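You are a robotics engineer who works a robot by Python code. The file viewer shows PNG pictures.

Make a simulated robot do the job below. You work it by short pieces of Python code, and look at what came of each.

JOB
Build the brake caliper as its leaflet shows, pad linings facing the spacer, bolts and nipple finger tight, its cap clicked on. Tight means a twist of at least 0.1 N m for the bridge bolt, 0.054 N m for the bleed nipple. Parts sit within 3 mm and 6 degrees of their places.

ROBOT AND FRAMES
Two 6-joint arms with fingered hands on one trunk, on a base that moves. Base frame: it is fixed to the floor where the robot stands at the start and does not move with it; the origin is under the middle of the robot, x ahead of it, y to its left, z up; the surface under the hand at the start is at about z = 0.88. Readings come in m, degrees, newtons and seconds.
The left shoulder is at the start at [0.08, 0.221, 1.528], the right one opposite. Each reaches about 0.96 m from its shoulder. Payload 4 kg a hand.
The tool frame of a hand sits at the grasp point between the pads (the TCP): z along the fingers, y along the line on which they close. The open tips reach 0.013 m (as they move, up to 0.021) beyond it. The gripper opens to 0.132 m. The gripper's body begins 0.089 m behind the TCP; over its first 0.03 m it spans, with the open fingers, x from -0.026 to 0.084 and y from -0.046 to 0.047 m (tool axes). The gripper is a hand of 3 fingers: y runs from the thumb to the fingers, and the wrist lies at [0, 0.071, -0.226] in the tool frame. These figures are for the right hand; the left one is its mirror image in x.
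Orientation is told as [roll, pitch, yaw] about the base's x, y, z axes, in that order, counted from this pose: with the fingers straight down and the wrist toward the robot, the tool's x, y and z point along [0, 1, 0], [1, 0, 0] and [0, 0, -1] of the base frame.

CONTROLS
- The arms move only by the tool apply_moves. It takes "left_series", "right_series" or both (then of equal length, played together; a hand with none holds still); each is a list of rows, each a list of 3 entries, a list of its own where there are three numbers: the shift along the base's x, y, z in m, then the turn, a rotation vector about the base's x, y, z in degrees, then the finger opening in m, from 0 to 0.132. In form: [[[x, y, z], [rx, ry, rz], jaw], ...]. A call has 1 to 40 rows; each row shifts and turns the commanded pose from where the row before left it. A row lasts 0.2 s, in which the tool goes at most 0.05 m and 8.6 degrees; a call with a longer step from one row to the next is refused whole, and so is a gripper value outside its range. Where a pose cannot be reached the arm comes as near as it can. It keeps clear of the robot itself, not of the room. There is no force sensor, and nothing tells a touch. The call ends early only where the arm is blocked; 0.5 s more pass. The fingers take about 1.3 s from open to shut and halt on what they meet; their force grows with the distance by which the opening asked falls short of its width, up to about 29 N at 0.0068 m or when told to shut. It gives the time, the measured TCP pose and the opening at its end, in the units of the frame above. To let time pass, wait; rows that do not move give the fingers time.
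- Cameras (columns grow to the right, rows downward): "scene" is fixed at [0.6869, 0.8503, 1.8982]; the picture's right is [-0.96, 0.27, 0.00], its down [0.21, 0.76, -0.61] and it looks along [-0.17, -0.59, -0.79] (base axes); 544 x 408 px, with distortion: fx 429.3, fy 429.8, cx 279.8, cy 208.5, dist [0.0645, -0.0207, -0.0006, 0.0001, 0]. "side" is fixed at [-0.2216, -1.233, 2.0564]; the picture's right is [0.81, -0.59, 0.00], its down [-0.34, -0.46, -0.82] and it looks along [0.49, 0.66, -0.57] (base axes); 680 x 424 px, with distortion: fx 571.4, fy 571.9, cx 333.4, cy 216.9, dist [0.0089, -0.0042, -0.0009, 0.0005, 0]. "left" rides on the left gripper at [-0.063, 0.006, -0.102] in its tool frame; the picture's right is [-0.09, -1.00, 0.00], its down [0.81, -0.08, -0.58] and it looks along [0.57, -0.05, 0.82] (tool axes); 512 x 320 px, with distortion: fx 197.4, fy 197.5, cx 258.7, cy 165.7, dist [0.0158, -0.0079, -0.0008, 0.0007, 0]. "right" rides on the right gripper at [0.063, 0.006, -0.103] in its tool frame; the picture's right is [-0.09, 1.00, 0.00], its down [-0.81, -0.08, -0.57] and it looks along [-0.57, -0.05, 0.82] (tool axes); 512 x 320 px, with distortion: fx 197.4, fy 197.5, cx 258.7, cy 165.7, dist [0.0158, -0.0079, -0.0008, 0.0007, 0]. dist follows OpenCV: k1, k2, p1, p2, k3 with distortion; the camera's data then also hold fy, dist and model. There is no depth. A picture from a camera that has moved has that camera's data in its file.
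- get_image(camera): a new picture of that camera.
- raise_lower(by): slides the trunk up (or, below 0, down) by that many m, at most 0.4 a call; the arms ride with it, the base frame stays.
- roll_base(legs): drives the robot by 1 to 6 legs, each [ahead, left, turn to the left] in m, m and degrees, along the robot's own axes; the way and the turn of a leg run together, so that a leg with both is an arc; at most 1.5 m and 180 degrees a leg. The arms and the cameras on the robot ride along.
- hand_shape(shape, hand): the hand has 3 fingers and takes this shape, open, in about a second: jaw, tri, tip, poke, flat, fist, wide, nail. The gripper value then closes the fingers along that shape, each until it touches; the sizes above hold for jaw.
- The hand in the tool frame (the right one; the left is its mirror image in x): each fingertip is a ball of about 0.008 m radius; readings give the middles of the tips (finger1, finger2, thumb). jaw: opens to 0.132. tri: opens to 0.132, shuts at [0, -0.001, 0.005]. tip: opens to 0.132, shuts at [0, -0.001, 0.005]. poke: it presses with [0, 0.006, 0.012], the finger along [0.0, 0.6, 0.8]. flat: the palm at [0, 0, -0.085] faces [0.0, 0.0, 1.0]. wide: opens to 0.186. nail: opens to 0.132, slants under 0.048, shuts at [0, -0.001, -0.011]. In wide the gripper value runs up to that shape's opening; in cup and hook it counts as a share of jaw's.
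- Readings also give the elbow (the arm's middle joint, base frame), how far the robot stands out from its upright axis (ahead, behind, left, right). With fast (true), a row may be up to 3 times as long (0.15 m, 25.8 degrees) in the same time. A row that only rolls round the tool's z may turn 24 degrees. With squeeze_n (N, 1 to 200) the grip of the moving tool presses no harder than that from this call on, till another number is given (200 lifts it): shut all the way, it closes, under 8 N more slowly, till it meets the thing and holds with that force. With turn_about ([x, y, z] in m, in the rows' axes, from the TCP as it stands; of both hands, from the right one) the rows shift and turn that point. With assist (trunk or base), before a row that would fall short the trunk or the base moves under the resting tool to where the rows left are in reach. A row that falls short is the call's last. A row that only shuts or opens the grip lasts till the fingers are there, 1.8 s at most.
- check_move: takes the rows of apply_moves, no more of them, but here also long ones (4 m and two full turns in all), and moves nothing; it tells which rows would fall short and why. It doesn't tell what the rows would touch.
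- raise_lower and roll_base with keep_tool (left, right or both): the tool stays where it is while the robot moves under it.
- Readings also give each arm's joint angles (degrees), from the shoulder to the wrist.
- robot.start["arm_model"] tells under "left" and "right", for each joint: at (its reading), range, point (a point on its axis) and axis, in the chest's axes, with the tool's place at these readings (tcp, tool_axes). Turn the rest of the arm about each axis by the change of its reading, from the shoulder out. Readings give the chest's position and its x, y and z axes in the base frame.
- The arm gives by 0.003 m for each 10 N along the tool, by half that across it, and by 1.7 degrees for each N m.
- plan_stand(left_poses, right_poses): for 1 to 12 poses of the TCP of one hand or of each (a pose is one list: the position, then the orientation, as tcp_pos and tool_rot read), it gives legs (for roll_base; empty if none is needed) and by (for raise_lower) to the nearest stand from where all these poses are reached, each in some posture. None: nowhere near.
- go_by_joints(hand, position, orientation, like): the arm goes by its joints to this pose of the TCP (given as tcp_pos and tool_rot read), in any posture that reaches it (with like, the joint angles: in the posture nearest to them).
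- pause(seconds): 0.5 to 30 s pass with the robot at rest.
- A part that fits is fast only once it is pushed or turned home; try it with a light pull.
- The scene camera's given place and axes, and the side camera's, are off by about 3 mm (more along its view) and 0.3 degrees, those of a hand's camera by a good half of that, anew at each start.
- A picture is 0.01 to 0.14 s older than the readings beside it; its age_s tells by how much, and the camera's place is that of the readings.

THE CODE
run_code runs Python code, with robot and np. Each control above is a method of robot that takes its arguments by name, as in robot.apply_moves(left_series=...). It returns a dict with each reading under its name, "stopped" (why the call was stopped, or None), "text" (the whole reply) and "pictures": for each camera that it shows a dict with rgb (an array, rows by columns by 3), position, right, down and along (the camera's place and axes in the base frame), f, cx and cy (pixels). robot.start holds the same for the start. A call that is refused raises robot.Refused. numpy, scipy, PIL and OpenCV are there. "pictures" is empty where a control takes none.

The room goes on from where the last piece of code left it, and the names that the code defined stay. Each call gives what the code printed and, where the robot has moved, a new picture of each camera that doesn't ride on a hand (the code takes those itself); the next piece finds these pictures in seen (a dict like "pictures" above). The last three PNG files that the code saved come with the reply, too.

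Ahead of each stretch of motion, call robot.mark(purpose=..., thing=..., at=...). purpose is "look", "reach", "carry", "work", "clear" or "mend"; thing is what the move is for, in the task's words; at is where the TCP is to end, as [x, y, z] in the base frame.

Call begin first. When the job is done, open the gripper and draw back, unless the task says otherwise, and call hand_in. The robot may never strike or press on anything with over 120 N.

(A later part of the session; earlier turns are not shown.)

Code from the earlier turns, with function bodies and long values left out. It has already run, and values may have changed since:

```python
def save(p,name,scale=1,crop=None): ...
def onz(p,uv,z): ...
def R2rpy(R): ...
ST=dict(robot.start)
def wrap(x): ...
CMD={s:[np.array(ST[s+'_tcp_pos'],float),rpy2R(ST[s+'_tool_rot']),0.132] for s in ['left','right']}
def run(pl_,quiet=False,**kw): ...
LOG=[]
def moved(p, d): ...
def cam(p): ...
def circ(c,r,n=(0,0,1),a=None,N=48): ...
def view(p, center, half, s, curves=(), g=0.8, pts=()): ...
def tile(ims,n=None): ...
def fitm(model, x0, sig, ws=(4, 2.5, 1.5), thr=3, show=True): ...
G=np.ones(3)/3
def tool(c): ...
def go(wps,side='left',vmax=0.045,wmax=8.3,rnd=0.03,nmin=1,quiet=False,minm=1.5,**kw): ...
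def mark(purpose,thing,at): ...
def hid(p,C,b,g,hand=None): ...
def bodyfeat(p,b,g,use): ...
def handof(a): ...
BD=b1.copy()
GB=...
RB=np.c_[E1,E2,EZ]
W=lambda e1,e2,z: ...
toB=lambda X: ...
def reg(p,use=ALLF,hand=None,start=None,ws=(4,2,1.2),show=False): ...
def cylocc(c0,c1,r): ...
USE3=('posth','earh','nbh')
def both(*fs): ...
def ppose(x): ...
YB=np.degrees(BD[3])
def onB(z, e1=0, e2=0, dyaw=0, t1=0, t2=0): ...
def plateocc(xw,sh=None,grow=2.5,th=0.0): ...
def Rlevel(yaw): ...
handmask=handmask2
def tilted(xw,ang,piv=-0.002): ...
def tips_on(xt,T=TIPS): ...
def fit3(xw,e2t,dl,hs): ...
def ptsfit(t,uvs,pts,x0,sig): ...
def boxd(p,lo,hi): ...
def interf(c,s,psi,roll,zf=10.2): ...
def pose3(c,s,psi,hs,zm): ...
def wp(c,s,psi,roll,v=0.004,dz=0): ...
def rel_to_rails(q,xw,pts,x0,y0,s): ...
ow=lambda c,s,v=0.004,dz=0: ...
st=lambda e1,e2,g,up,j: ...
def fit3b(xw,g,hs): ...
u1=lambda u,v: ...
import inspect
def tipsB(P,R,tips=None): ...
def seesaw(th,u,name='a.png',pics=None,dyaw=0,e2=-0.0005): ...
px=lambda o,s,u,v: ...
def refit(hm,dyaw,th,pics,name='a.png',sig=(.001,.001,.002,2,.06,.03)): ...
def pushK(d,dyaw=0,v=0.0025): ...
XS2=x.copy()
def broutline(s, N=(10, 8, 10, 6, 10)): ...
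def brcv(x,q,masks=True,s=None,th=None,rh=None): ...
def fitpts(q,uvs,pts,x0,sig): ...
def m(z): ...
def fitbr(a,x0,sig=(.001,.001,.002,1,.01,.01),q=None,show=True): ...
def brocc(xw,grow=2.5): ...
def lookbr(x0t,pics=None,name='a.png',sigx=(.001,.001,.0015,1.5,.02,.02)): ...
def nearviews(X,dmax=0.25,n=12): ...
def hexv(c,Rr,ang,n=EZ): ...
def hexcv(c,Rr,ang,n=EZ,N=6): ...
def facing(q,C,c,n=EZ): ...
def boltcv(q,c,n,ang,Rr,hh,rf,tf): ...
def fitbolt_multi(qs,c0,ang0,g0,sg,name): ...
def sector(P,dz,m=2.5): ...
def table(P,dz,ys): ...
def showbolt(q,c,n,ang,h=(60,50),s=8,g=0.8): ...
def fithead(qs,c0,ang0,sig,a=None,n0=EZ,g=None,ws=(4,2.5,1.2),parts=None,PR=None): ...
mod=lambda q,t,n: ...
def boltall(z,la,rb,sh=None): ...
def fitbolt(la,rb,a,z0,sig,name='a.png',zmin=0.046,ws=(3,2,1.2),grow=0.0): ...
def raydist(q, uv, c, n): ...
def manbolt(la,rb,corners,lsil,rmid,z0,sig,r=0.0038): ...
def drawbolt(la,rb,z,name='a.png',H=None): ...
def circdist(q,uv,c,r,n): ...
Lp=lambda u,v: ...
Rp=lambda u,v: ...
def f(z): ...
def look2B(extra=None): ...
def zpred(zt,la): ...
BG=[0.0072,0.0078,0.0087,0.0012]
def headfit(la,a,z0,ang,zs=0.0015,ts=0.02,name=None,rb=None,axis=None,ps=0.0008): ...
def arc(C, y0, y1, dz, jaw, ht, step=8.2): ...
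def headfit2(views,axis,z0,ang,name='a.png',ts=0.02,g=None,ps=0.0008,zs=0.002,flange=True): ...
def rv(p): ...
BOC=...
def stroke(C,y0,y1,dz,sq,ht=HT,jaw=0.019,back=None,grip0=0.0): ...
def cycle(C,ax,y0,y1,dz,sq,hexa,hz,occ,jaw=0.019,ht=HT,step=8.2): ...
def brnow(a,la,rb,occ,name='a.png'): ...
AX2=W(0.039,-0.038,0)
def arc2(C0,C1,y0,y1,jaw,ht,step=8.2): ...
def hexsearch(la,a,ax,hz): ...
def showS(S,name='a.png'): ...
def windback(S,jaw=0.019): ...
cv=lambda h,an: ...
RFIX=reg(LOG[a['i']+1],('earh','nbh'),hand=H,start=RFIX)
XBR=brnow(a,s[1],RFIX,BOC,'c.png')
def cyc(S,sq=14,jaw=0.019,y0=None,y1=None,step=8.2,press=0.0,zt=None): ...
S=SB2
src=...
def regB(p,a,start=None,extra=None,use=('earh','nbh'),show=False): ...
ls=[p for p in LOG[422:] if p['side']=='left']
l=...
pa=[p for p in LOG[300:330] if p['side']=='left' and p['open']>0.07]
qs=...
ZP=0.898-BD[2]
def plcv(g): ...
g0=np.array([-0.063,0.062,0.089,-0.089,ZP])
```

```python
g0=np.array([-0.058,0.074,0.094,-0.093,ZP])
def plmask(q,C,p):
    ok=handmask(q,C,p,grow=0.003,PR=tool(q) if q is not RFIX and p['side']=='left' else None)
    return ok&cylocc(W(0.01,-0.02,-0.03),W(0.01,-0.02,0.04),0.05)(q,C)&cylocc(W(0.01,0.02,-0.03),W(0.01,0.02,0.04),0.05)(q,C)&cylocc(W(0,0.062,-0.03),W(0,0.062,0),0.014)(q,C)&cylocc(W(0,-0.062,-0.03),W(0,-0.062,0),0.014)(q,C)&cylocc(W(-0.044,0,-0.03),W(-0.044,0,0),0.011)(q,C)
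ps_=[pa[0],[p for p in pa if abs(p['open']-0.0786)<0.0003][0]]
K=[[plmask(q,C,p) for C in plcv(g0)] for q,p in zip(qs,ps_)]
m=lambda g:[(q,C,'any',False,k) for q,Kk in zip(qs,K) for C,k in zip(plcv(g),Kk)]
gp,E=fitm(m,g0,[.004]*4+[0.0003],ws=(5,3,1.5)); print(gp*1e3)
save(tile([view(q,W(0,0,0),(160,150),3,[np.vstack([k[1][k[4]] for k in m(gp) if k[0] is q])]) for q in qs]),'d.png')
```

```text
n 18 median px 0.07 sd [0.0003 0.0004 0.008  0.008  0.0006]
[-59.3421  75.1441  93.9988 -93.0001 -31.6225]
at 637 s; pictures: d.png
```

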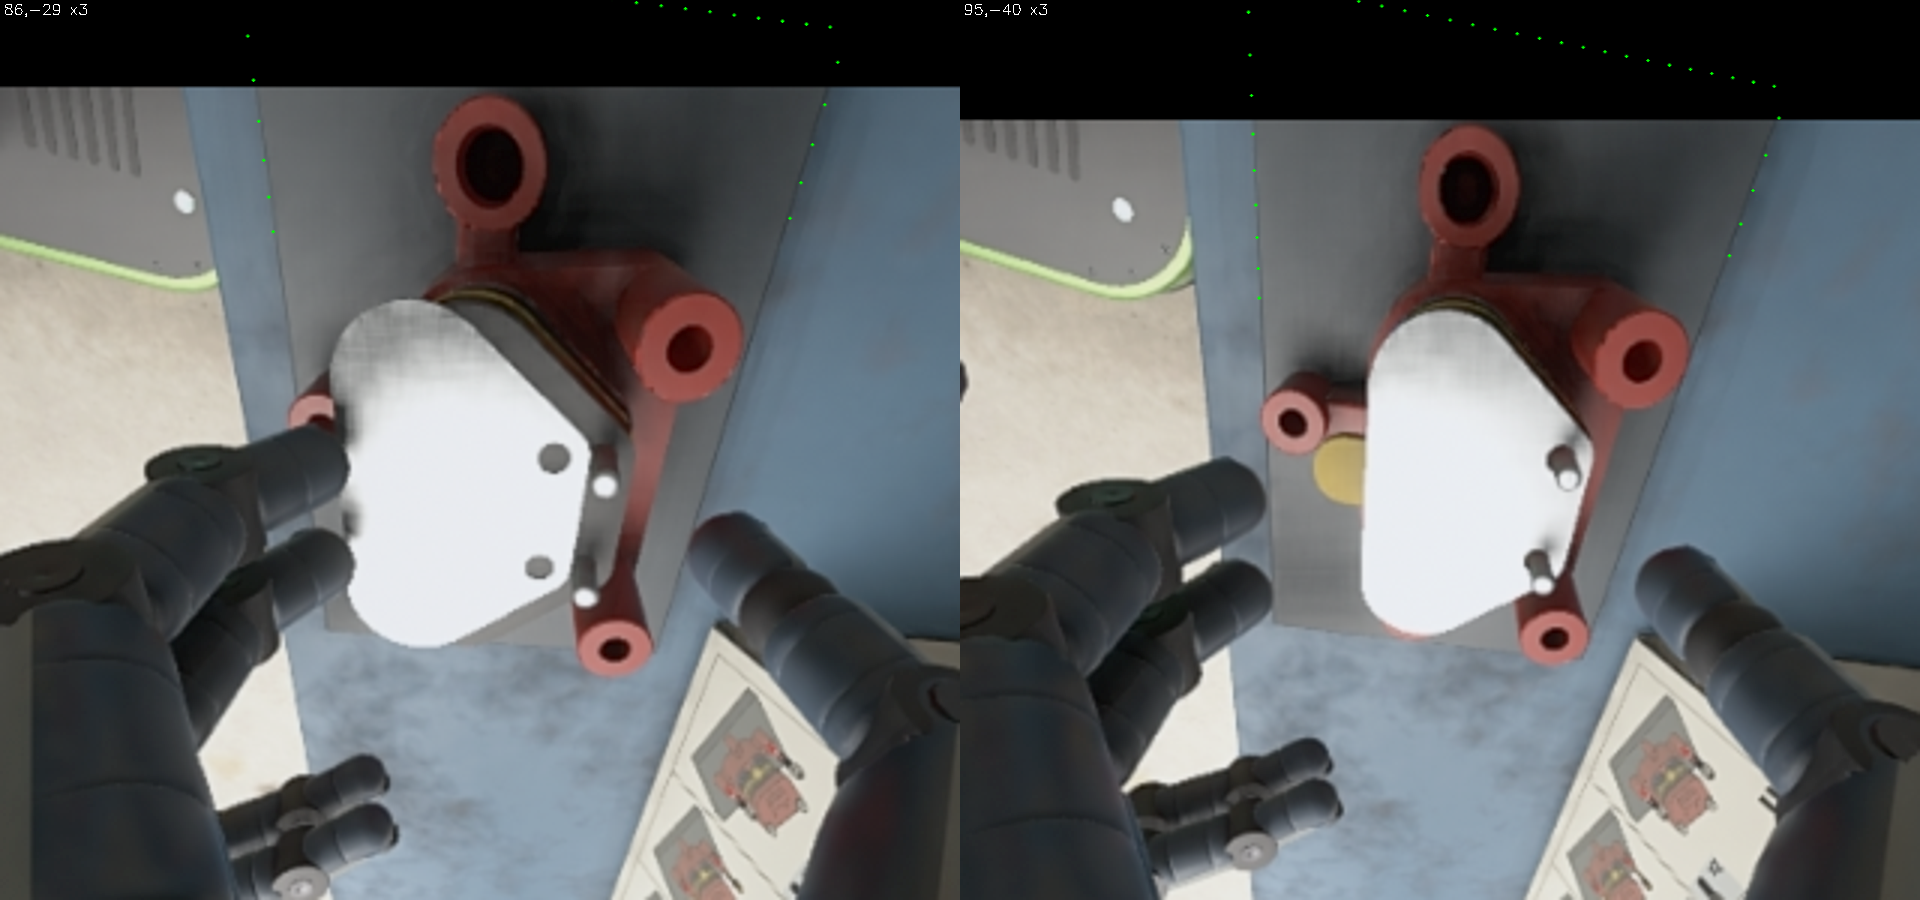

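```python
print(S['o0']*1e3,S['o1']*1e3)
S['o1'][2]-=0.0008; S['hz']=0.0552
def cyc(S,sq=5,jaw=0.017,y0=None,y1=None,step=8.2,press=0.0007,zt=None,opn=True):
    ht=S['ht']; zt=zt or S['zt']; y0=S['y0'] if y0 is None else y0; y1=S['y1'] if y1 is None else y1; Pc,Rc,_=CMD['left']; yc=R2rpy(Rc)[2]; yc=yc-360 if yc>0 else yc
    tgt=S['ax']+[0,0,zt]; off=lambda y: S['o0']+(S['o1']-S['o0'])*(y-S['y0'])/(S['y1']-S['y0'])
    if abs(yc-y0)>1:
        back=arc2(Pc+Rc@ht,tgt+off(y0),yc,y0,jaw,ht,step=15); n=len(back); back=back+[list(back[-1])]
        for i,p in enumerate(back): p[0]=p[0]+[0,0,0.0025*min(1,(i+1)/1.5,(n-i)/1.5)]
        run({'left':back},quiet=True,fast=True)
    s=look2B(BOC); S['s']=s; P,R=tool(s[1]); o=CMD['left'][0]-P; err=P+R@ht-tgt
    if np.linalg.norm(err)>0.004: print('OFF',err); raise RuntimeError('hand off')
    z=hexsearch(s[1],s[0],S['ax'],S['hz']); S['hz']=z[2]-BD[2]; S['hex']=z[5]%60
    d=0.7*(o-off(y0)); S['o0']=S['o0']+d; S['o1']=S['o1']+d*[0,0,1]
    C0=tgt+off(y0); C1=tgt+off(y1)-[0,0,press]
    rows=arc2(C0-[0,0,press],C1,y0,y1,0.0,ht,step=step); first=[[C0-Rlevel(y0)@ht,Rlevel(y0),jaw]] if np.linalg.norm(err)>0.0009 else []
    if not first: C0=CMD['left'][0]+CMD['left'][1]@ht
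    run({'left':first+[[C0-Rlevel(y0)@ht,Rlevel(y0),0.0]]+rows},quiet=True,squeeze_n=sq); tips=ST['left_fingertips']; rot=ST['left_tool_rot']
    g=look2B(BOC); S['g']=g
    up=[[CMD['left'][0]+[0,0,press],CMD['left'][1],0.0]] if press>0.0012 else []
    run({'left':up+[[CMD['left'][0]+[0,0,press],CMD['left'][1],jaw]]},quiet=True); e=look2B(BOC); S['e']=e
    P,R=tool(e[1]); S['o1']=S['o1']+0.3*(CMD['left'][0]-P-off(y1))*[1,1,0]
    print('t',ST['time'],'start err',np.round(err*1e3,1),'held',np.round(np.array(tips)*1e3,1).tolist(),'tcp z held %.1f open %.1f'%(toB(tool(g[1])[0])[2]*1e3,toB(P)[2]*1e3),'yaw err %.1f'%wrap(rot[2]-y1))
    z=hexsearch(e[1],e[0],S['ax'],S['hz']-0.0004); exp=(S['hex']+y1-y0)%60
    print('   hex',round(S['hex'],1),'->',round(z[5]%60,1),'lag behind hand',round((z[5]-exp+30)%60-30,1),'phase',round((z[5]-y1)%60,1))
    S['hex']=z[5]%60; S['z']=z
def showgap(S,name='b.png'):
    s=S['s']; ax=S['ax']; cv=[np.vstack(hexcv(ax+[0,0,S['hz']],BG[0],S['hex'])),circ(ax+[0,0,0.0455],0.0087,N=32)]
    save(tile([view(s[2],ax+[0,0,0.051],(20,20),22,cv,g=0.6),view(s[1],ax+[0,0,0.051],(30,30),14,cv,g=0.7)]),name)
cyc(S,zt=0.0606); showS(S); showgap(S)
```

```text
[-0.1543 -0.0559  0.157 ] [ 1.9177  0.1839 -0.2088]
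n 44 median px 0.19 sd [0.0002 0.0002 0.0004 0.0041 0.004  4.0597]
head [ 38.9712 -38.0853  55.1463] tilt [-0.0144 -0.0015] hex 5.6 in tool [1.3924 4.393  6.0003]
t 645.9 start err [-1.4 -0.1  0.5] held [[-12.2, 9.5, 3.8], [12.2, 11.2, 4.3], [0.1, -8.4, 3.8]] tcp z held 58.9 open 58.8 yaw err -0.5
n 42 median px 0.11 sd [0.0002 0.0002 0.0005 0.004  0.004  3.7339]
head [ 38.3817 -37.8671  53.3829] tilt [0.0038 0.0038] hex 7.3 in tool [0.1969 4.0825 5.4349]
   hex 5.6 -> 7.3 lag behind hand -0.3 phase 32.3
at 646 s; pictures: scene, side, a.png, b.png
```

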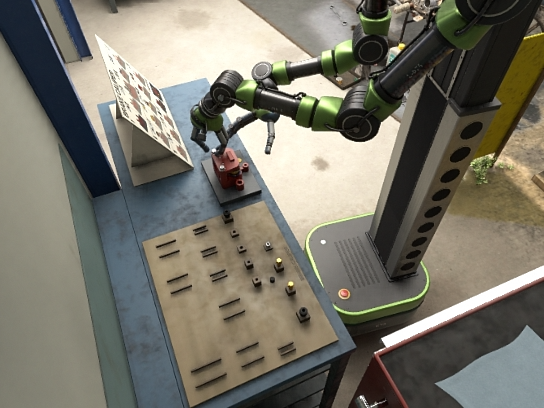

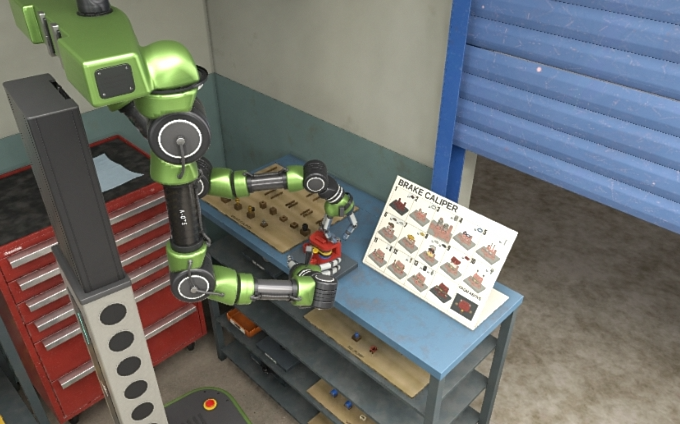

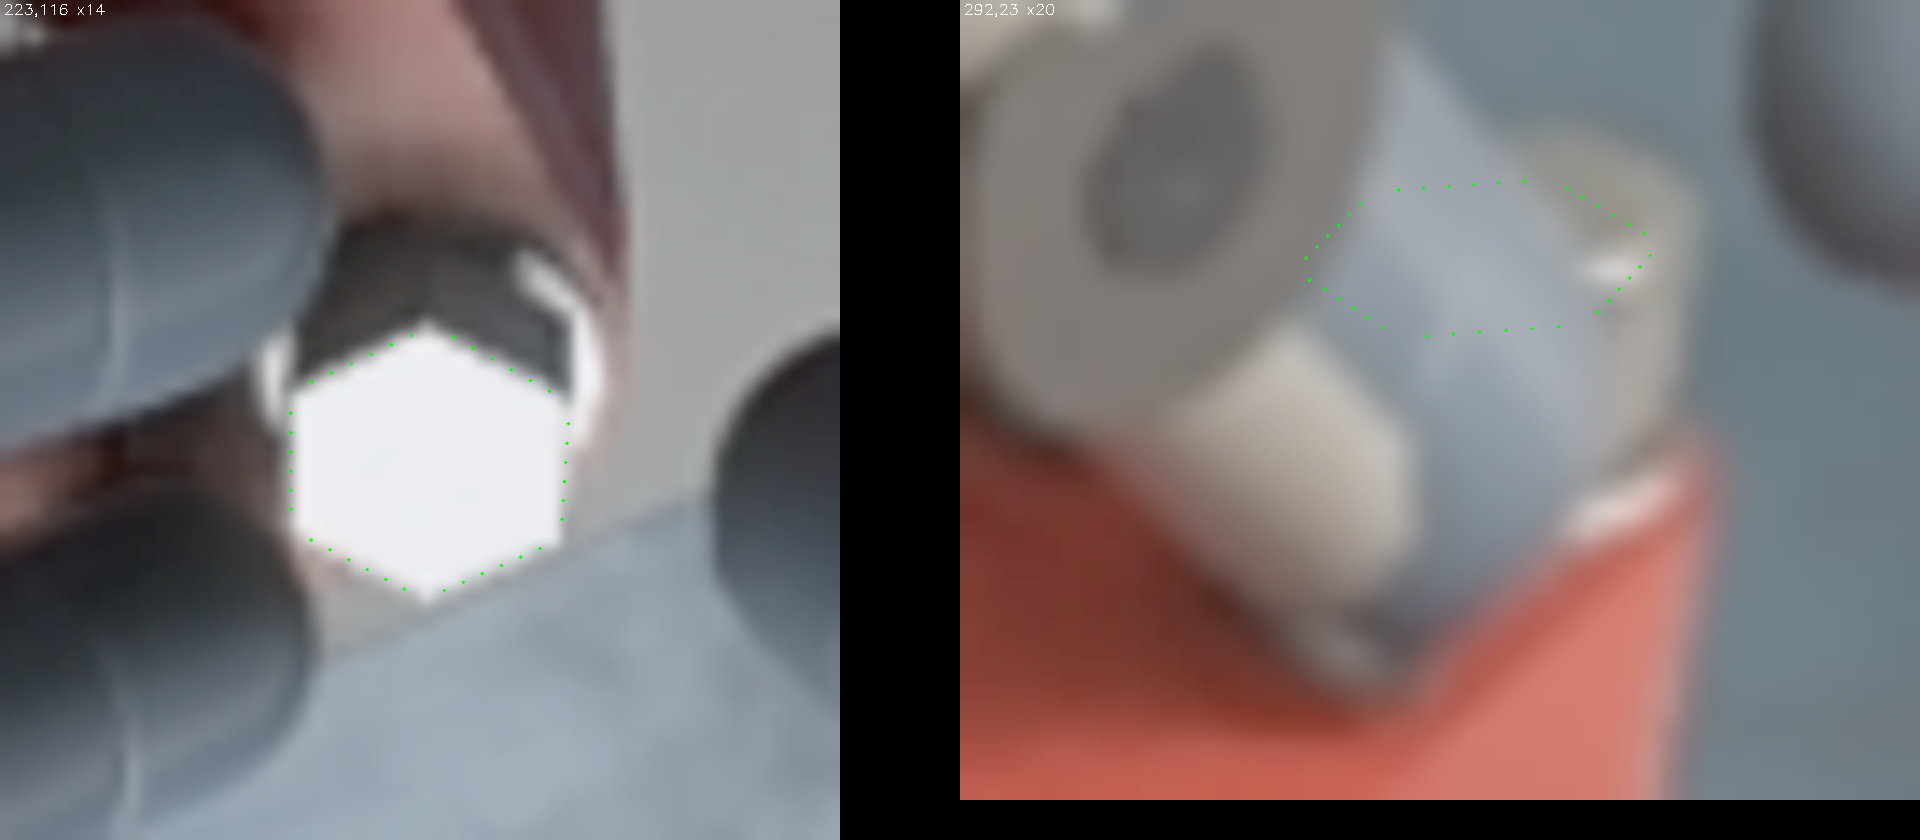

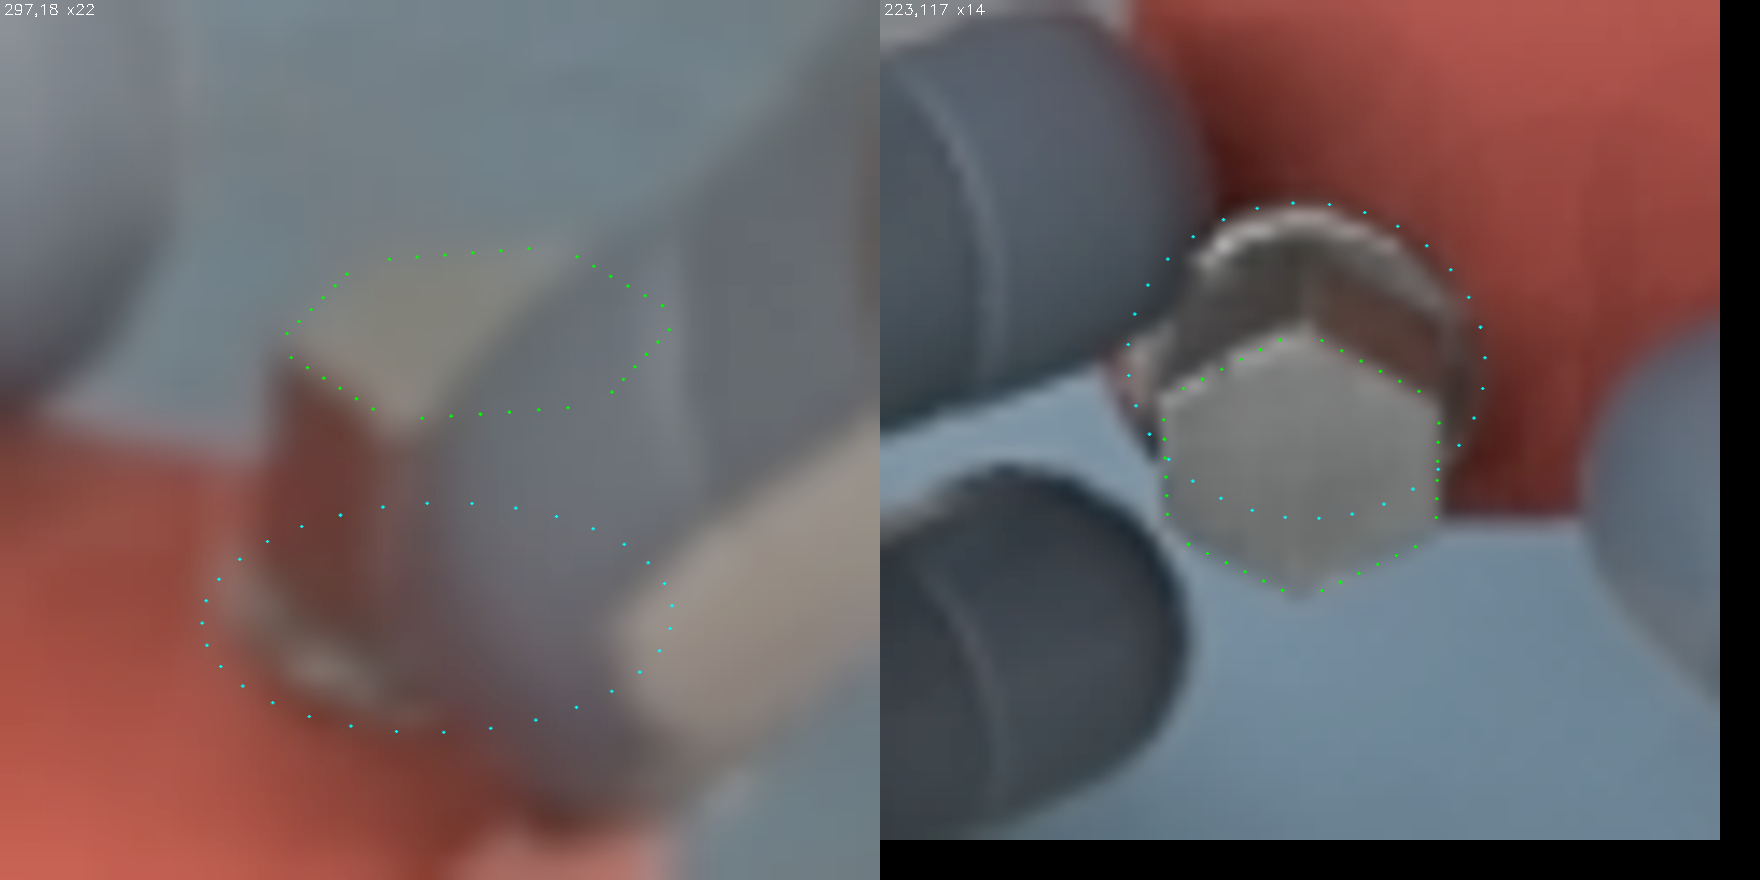

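```python
def offS(S,y): return S['o0']+(S['o1']-S['o0'])*(y-S['y0'])/(S['y1']-S['y0'])
def yawnow():
    y=R2rpy(CMD['left'][1])[2]; return y-360 if y>0 else y
def rewind(S,y0,zt,jaw=0.017):
    ht=S['ht']; tgt=S['ax']+[0,0,zt]; Pc,Rc,_=CMD['left']
    back=arc2(Pc+Rc@ht,tgt+offS(S,y0),yawnow(),y0,jaw,ht,step=15); n=len(back); back=back+[list(back[-1])]
    for i,p in enumerate(back): p[0]=p[0]+[0,0,0.0025*min(1,(i+1)/1.5,(n-i)/1.5)]
    run({'left':back},quiet=True,fast=True)
    s=look2B(BOC); S['s']=s; P,R=tool(s[1]); print('hand err',np.round((P+R@ht-tgt)*1e3,1),'bridge',s[1]['corr'][6:])
    z=hexsearch(s[1],s[0],S['ax'],S['hz']); S['hz']=z[2]-BD[2]; S['hex']=z[5]%60; return P+R@ht-tgt
err=rewind(S,-87,0.0608); showgap(S)
s=S['s']; a=s[0]; H=handof(a); H['extra']=both(brocc(XBR),lambda q,C: handmask(q,C,a,grow=0.002),plateocc(XS2,th=0.03),BOC)
RFIX=reg(LOG[a['i']+1],('earh','nbh'),hand=H,start=RFIX)
mk=[k&handmask(RFIX,C,a,grow=0.002)&BOC(RFIX,C) for C,k in zip(*brcv(XBR,RFIX))]
m=lambda x:[(RFIX,C,'any',True,k) for C,k in zip(brcv(x,RFIX,False)[0],mk)]
x,E=fitm(m,XBR,[.0005,.0005,.001,0.3,.02,.01],ws=(3,2,1.2)); o,A_=ppose(x); print([toB(o+A_@v)*1e3 for v in([0.039,0.038,0],[0.039,-0.038,0],[-0.017,0,0])],RB.T@A_[:,2])
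save(view(RFIX,W(0.015,0,0.035),(70,50),12,[np.vstack([k[1][k[4]] for k in m(x)])]),'a.png')
```

```text
hand err [ 0.7 -0.  -0.5] bridge [-0.0009 -0.     -0.5028]
n 43 median px 0.14 sd [0.0002 0.0002 0.0005 0.004  0.004  3.8557]
head [ 38.9997 -38.1527  55.7905] tilt [-0.0104 -0.007 ] hex 9.0 in tool [-0.5871  4.3929  4.4935]
n 123 median px 0.15 sd [0.0007 0.0005 0.0005 0.5752 0.0048 0.0061]
[array([38.1368, 37.5433, 45.2198]), array([ 37.9471, -38.4555,  45.6066]), array([-17.9578,  -0.3158,  45.524 ])] [0.002  0.0051 1.    ]
at 649 s; pictures: scene, side, b.png, a.png
```

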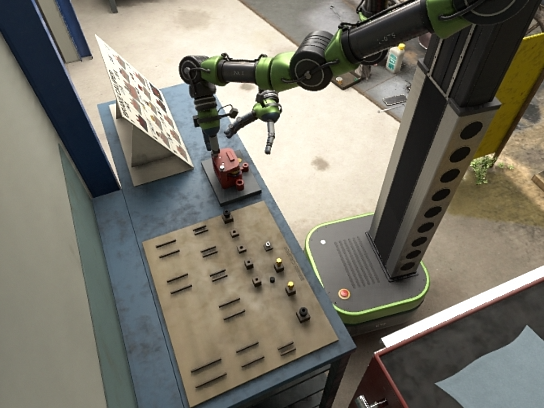

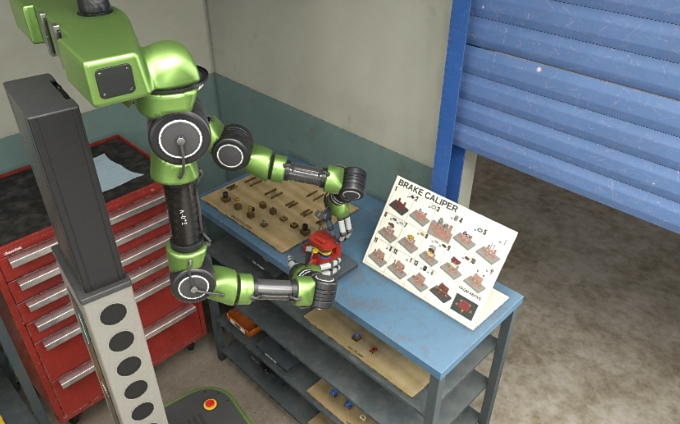

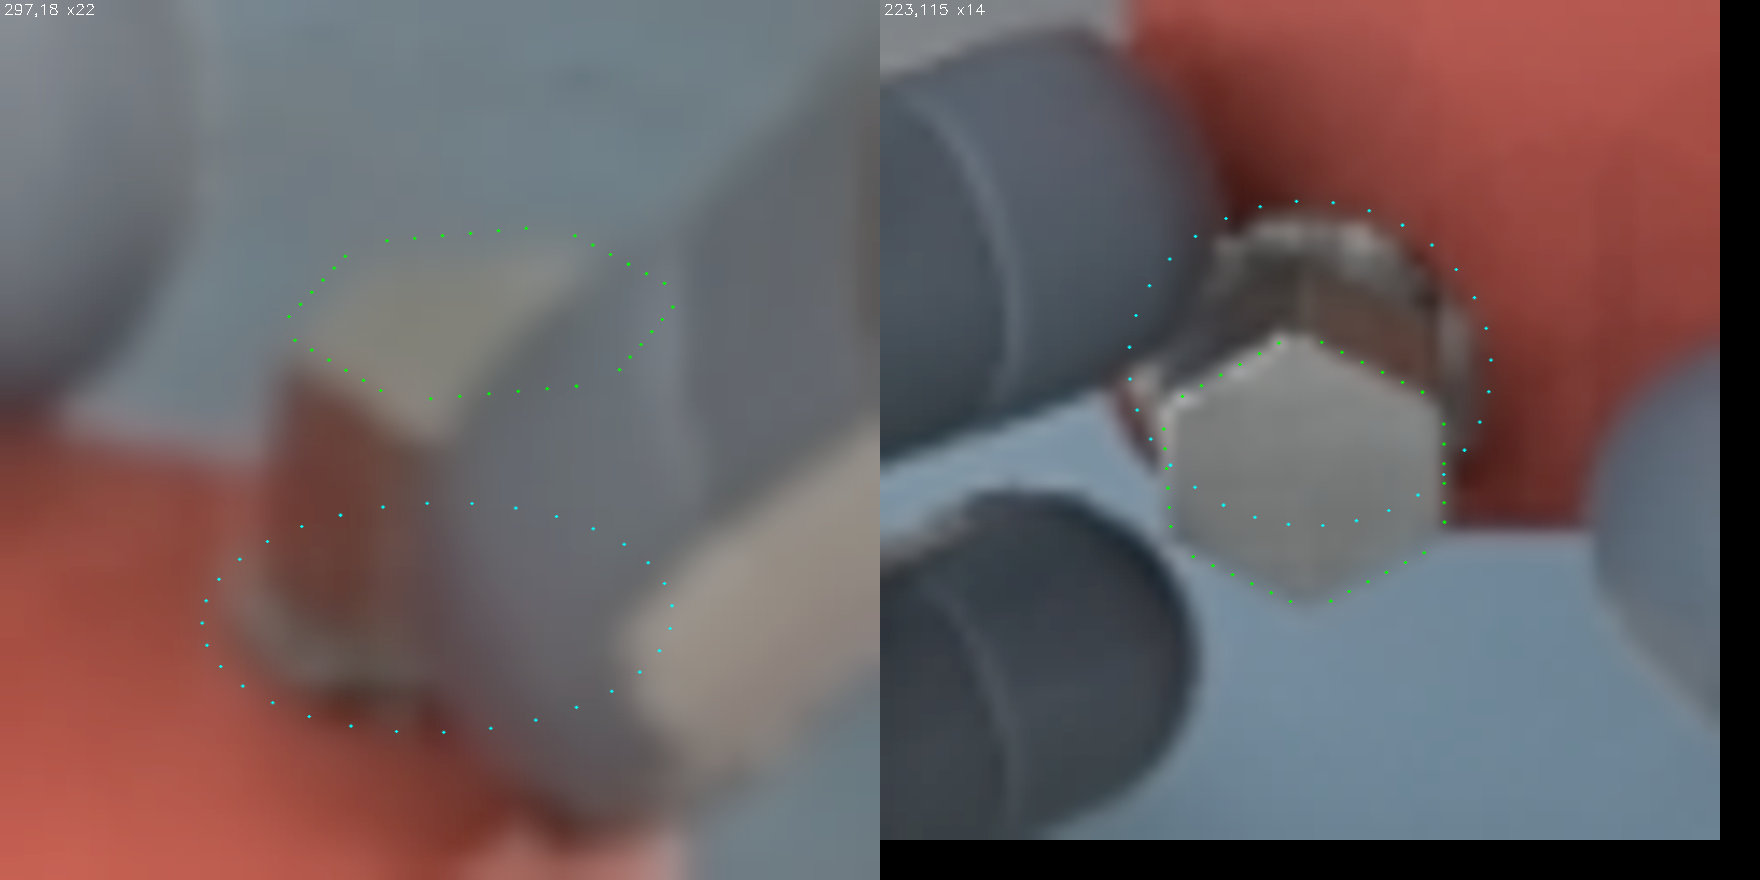

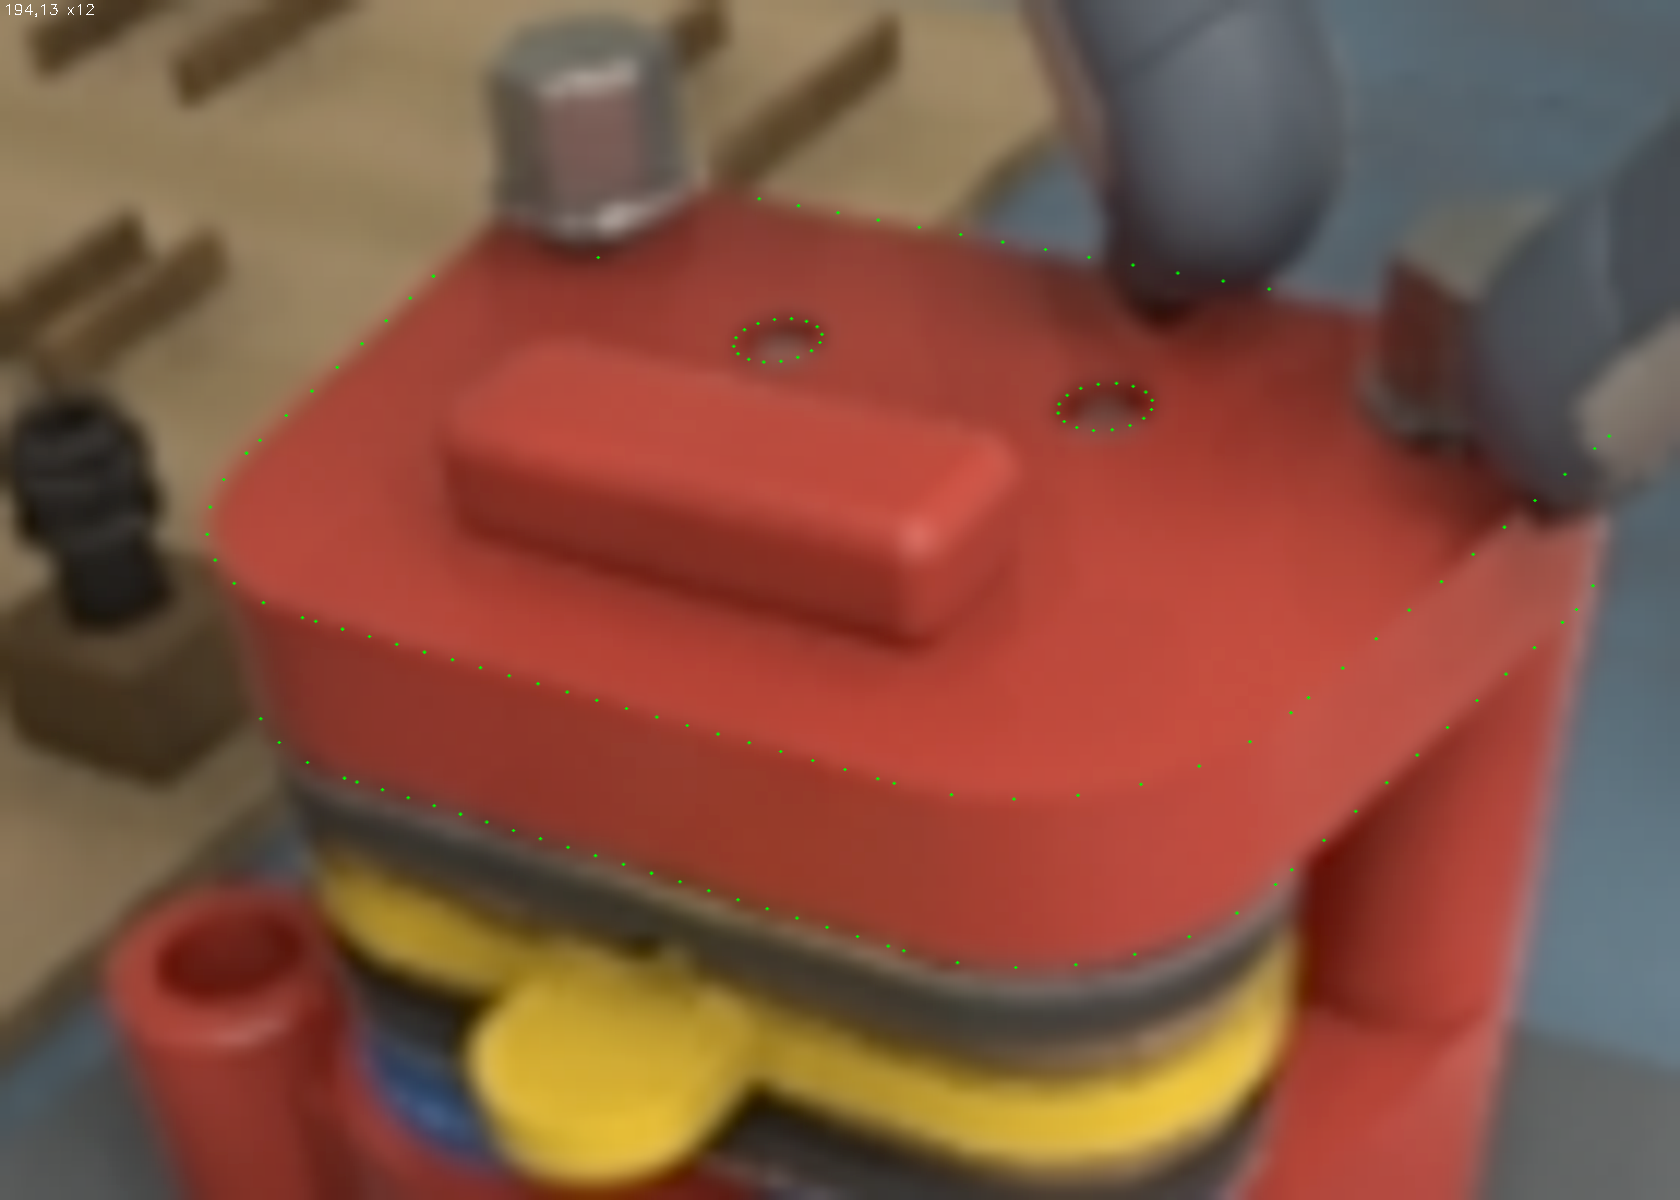

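```python
XBR=onB(0.0454,e1=-0.0006,e2=-0.0002,dyaw=-0.1)
S['hex']=8.0; S['hz']=0.0551
def heldhex(S,g,guess):
    return headfit(g[1],g[0],S['hz'],guess,axis=S['ax'],ps=0.0003,ts=0.002,zs=0.0005)
ht=S['ht']; C0=CMD['left'][0]+CMD['left'][1]@ht
run({'left':[[C0-[0,0,0.0012]-Rlevel(-87)@ht,Rlevel(-87),0.0]]},quiet=True,squeeze_n=5); print(ST['left_fingertips'])
Cp=C0-[0,0,0.004]
y1=-127; C1=Cp+offS(S,y1)-offS(S,-87)
run({'left':[[Cp-Rlevel(-87)@ht,Rlevel(-87),0.0]]+arc2(Cp,C1,-87,y1,0.0,ht,step=5)},squeeze_n=18); print(ST['left_fingertips'])
g=look2B(BOC); print('tcp',toB(tool(g[1])[0])*1e3)
save(tile([view(g[1],AX2+[0,0,0.053],(30,28),14,[np.vstack(hexcv(AX2+[0,0,S['hz']],BG[0],S['hex']))],g=0.7),view(g[2],AX2+[0,0,0.053],(30,24),16,g=0.6)]),'b.png')
```

```text
[[-0.0125, 0.0109, 0.006], [0.0126, 0.0114, 0.006], [0.0, -0.0114, 0.0048]]
left pos [ 0.6365 -0.0902  0.9911] rot [0.1, 0.2, -127.1] err mm [0.6 1.8 5.3] deg [ 0.1 -0.2 -0.1] open 0.0006 q [-39.1, 34.3, 0.0, 53.2, -40.2, -89.1, -86.6] t 652.1
[[-0.0127, -0.001, 0.0017], [0.0117, 0.0008, 0.0022], [0.0007, -0.0066, 0.0018]]
tcp [ 43.7375 -32.9864  61.3931]
at 652 s; pictures: scene, side, b.png
```

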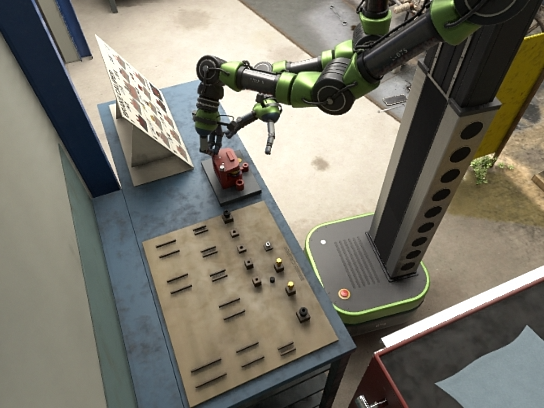

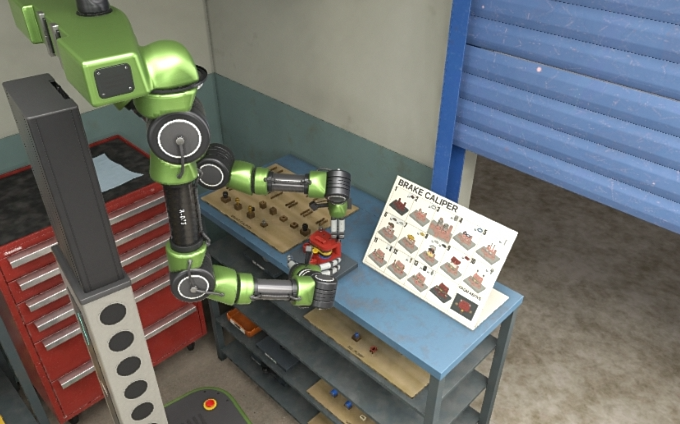

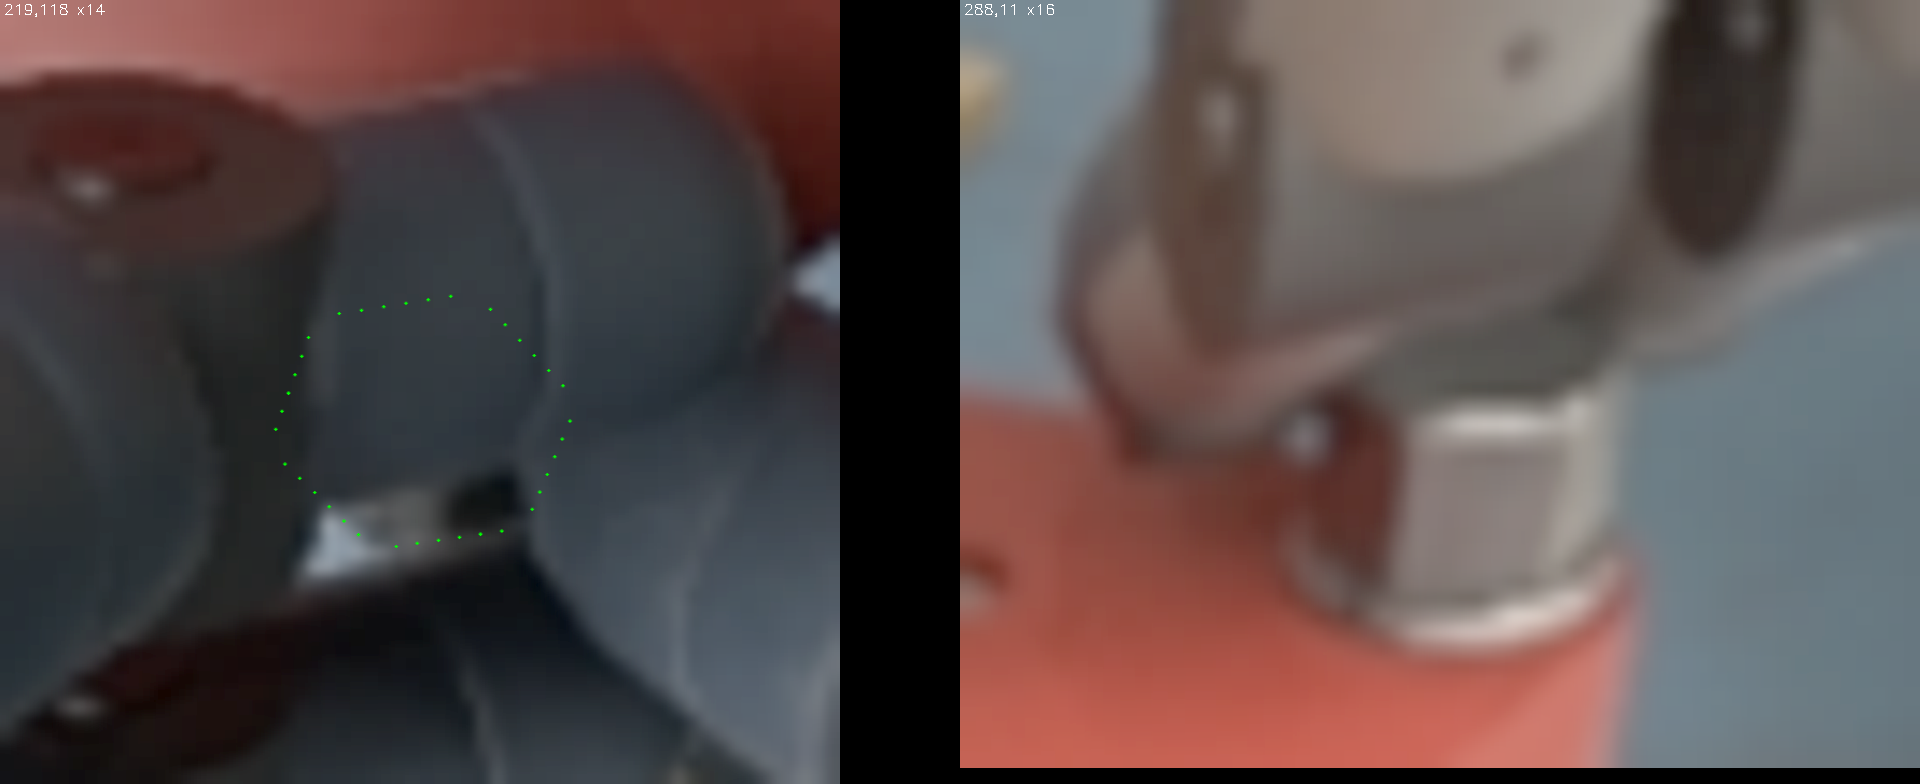

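```python
P0,R_,_=CMD['left']
run({'left':[[P0+[0,0,0.005],R_,0.0],[P0+[0,0,0.005],R_,0.017]]},quiet=True)
e=look2B(BOC); print('tcp',toB(tool(e[1])[0])*1e3,e[0]['tips'])
z=hexsearch(e[1],e[0],AX2,0.0551); S['e']=e; S['z']=z; showS(S)
for p in LOG[-14:]:
    if p['side']=='left' and p['open']>0.01:
        l=regB(p,p,extra=BOC); print(p['i'],round(R2rpy(tool(l)[1])[2],2),round(R2rpy(p['tcp'][1])[2],2),round(R2rpy(p['cmd'][1])[2],2)); hexsearch(l,p,AX2,0.0551)
```

```text
tcp [ 49.8561 -27.0685  63.6354] [[-0.0117, 0.011, 0.0036], [0.0122, 0.0106, 0.0033], [0.0001, -0.0181, 0.004]]
n 11 median px 0.10 sd [0.0002 0.0002 0.0007 0.004  0.004  8.7173]
head [ 39.0063 -38.0014  55.7074] tilt [-0.0004  0.0003] hex 7.3 in tool [ 0.0631 15.5105  7.715 ]
458 154.64 154.9 155.0
n 39 median px 0.09 sd [0.0002 0.0002 0.0005 0.004  0.004  3.7227]
head [ 39.1808 -38.0328  55.7157] tilt [ 0.0011 -0.0034] hex 6.2 in tool [0.05   4.5538 4.7638]
460 -86.94 -87.2 -87.0
n 44 median px 0.20 sd [0.0002 0.0002 0.0004 0.004  0.0041 3.9991]
head [ 38.9748 -38.2447  55.7621] tilt [-0.0077 -0.0115] hex 6.3 in tool [0.8316 4.4196 5.0994]
464 154.47 154.6 155.0
n 42 median px 0.12 sd [0.0002 0.0002 0.0005 0.004  0.004  3.7583]
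head [ 39.0746 -38.0363  55.4272] tilt [ 0.0036 -0.0011] hex 8.4 in tool [-0.068  4.15   4.956]
466 -87.79 -87.3 -87.0
n 45 median px 0.30 sd [0.0002 0.0002 0.0005 0.0043 0.004  4.3021]
head [ 38.8848 -38.716   55.9195] tilt [-0.0246  0.007 ] hex 13.1 in tool [-0.0347  4.4025  5.3224]
470 -126.68 -126.6 -127.0
n 11 median px 0.10 sd [0.0002 0.0002 0.0007 0.004  0.004  8.7173]
head [ 39.0063 -38.0014  55.7074] tilt [-0.0004  0.0003] hex 7.3 in tool [ 0.0631 15.5105  7.715 ]
at 654 s; pictures: scene, side, a.png
```

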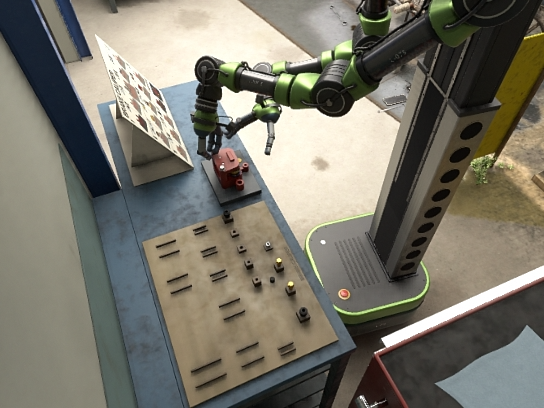

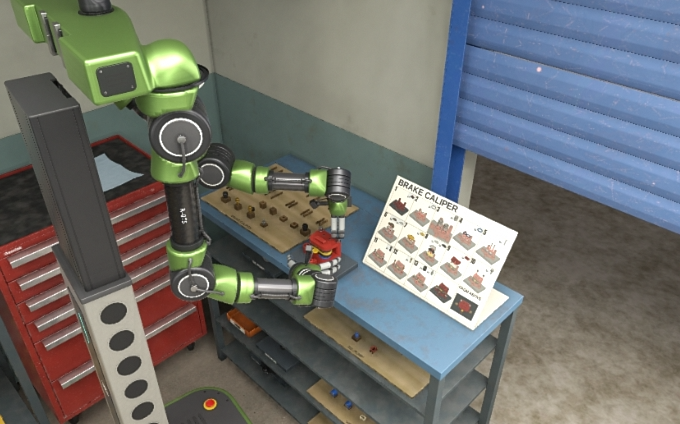

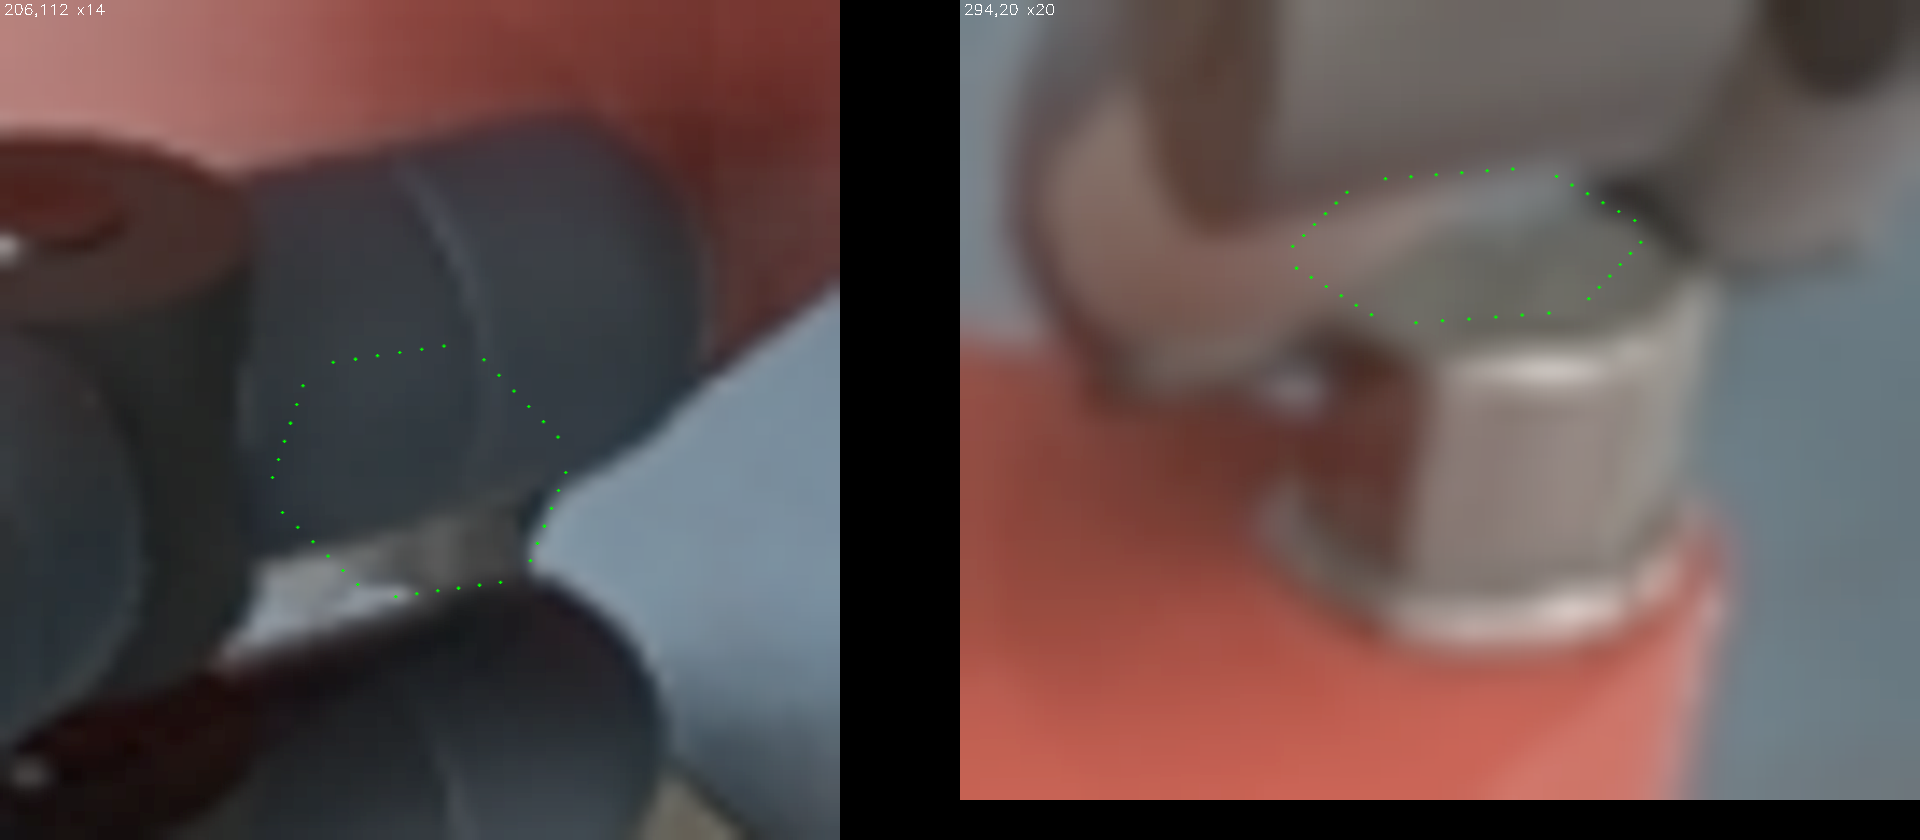

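```python
P0,R_,j=CMD['left']; d=-R_[:,1]*0.011
mark('mend','second bridge bolt: unhook the fingers',P0+[0,0,0.006])
go([(P0+d+[0,0,0.002],R_,j,0.007),(P0+d+[0,0,0.011],R_,j,0.006),(P0+[0,0,0.009],R_,0.022,0.007)],rnd=0.002,minm=0.5)
e=look2B(BOC); print('tcp',toB(tool(e[1])[0])*1e3,e[0]['tips'],(CMD['left'][0]-tool(e[1])[0])*1e3)
a=e[0]; H=handof(a); H['extra']=both(brocc(XBR),lambda q,C: handmask(q,C,a,grow=0.002),plateocc(XS2,th=0.03),BOC)
RFIX=reg(LOG[a['i']+1],('earh','nbh'),hand=H,start=RFIX); e=(e[0],e[1],RFIX)
z=hexsearch(e[1],e[0],AX2,0.0551); S['e']=e; S['z']=z; showS(S); print(e[1]['corr'])
```

```text
left pos [ 0.6343 -0.0938  1.0007] rot [0.2, 0.1, -127.1] err mm [-1.6 -1.8  0.9] deg [-0.  -0.2 -0.1] open 0.0217 q [-39.3, 33.7, 0.0, 55.9, -40.1, -90.9, -87.9] t 656.0
tcp [ 41.2078 -35.2752  71.0917] [[-0.0126, 0.02, 0.0053], [0.0119, 0.0184, 0.0056], [0.0, -0.02, 0.0039]] [ 2.0855  0.4423 -0.9087]
n 41 median px 0.14 sd [0.0002 0.0002 0.0006 0.004  0.004  4.1903]
head [ 38.9755 -38.0856  55.1942] tilt [-0.0068 -0.0027] hex 9.8 in tool [ 0.3882  3.6108 15.8878]
[-0.0003 -0.0023 -0.0003 -0.0002  0.0013  0.0001  0.0003  0.0003 -0.117 ]
at 656 s; pictures: scene, side, a.png
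```

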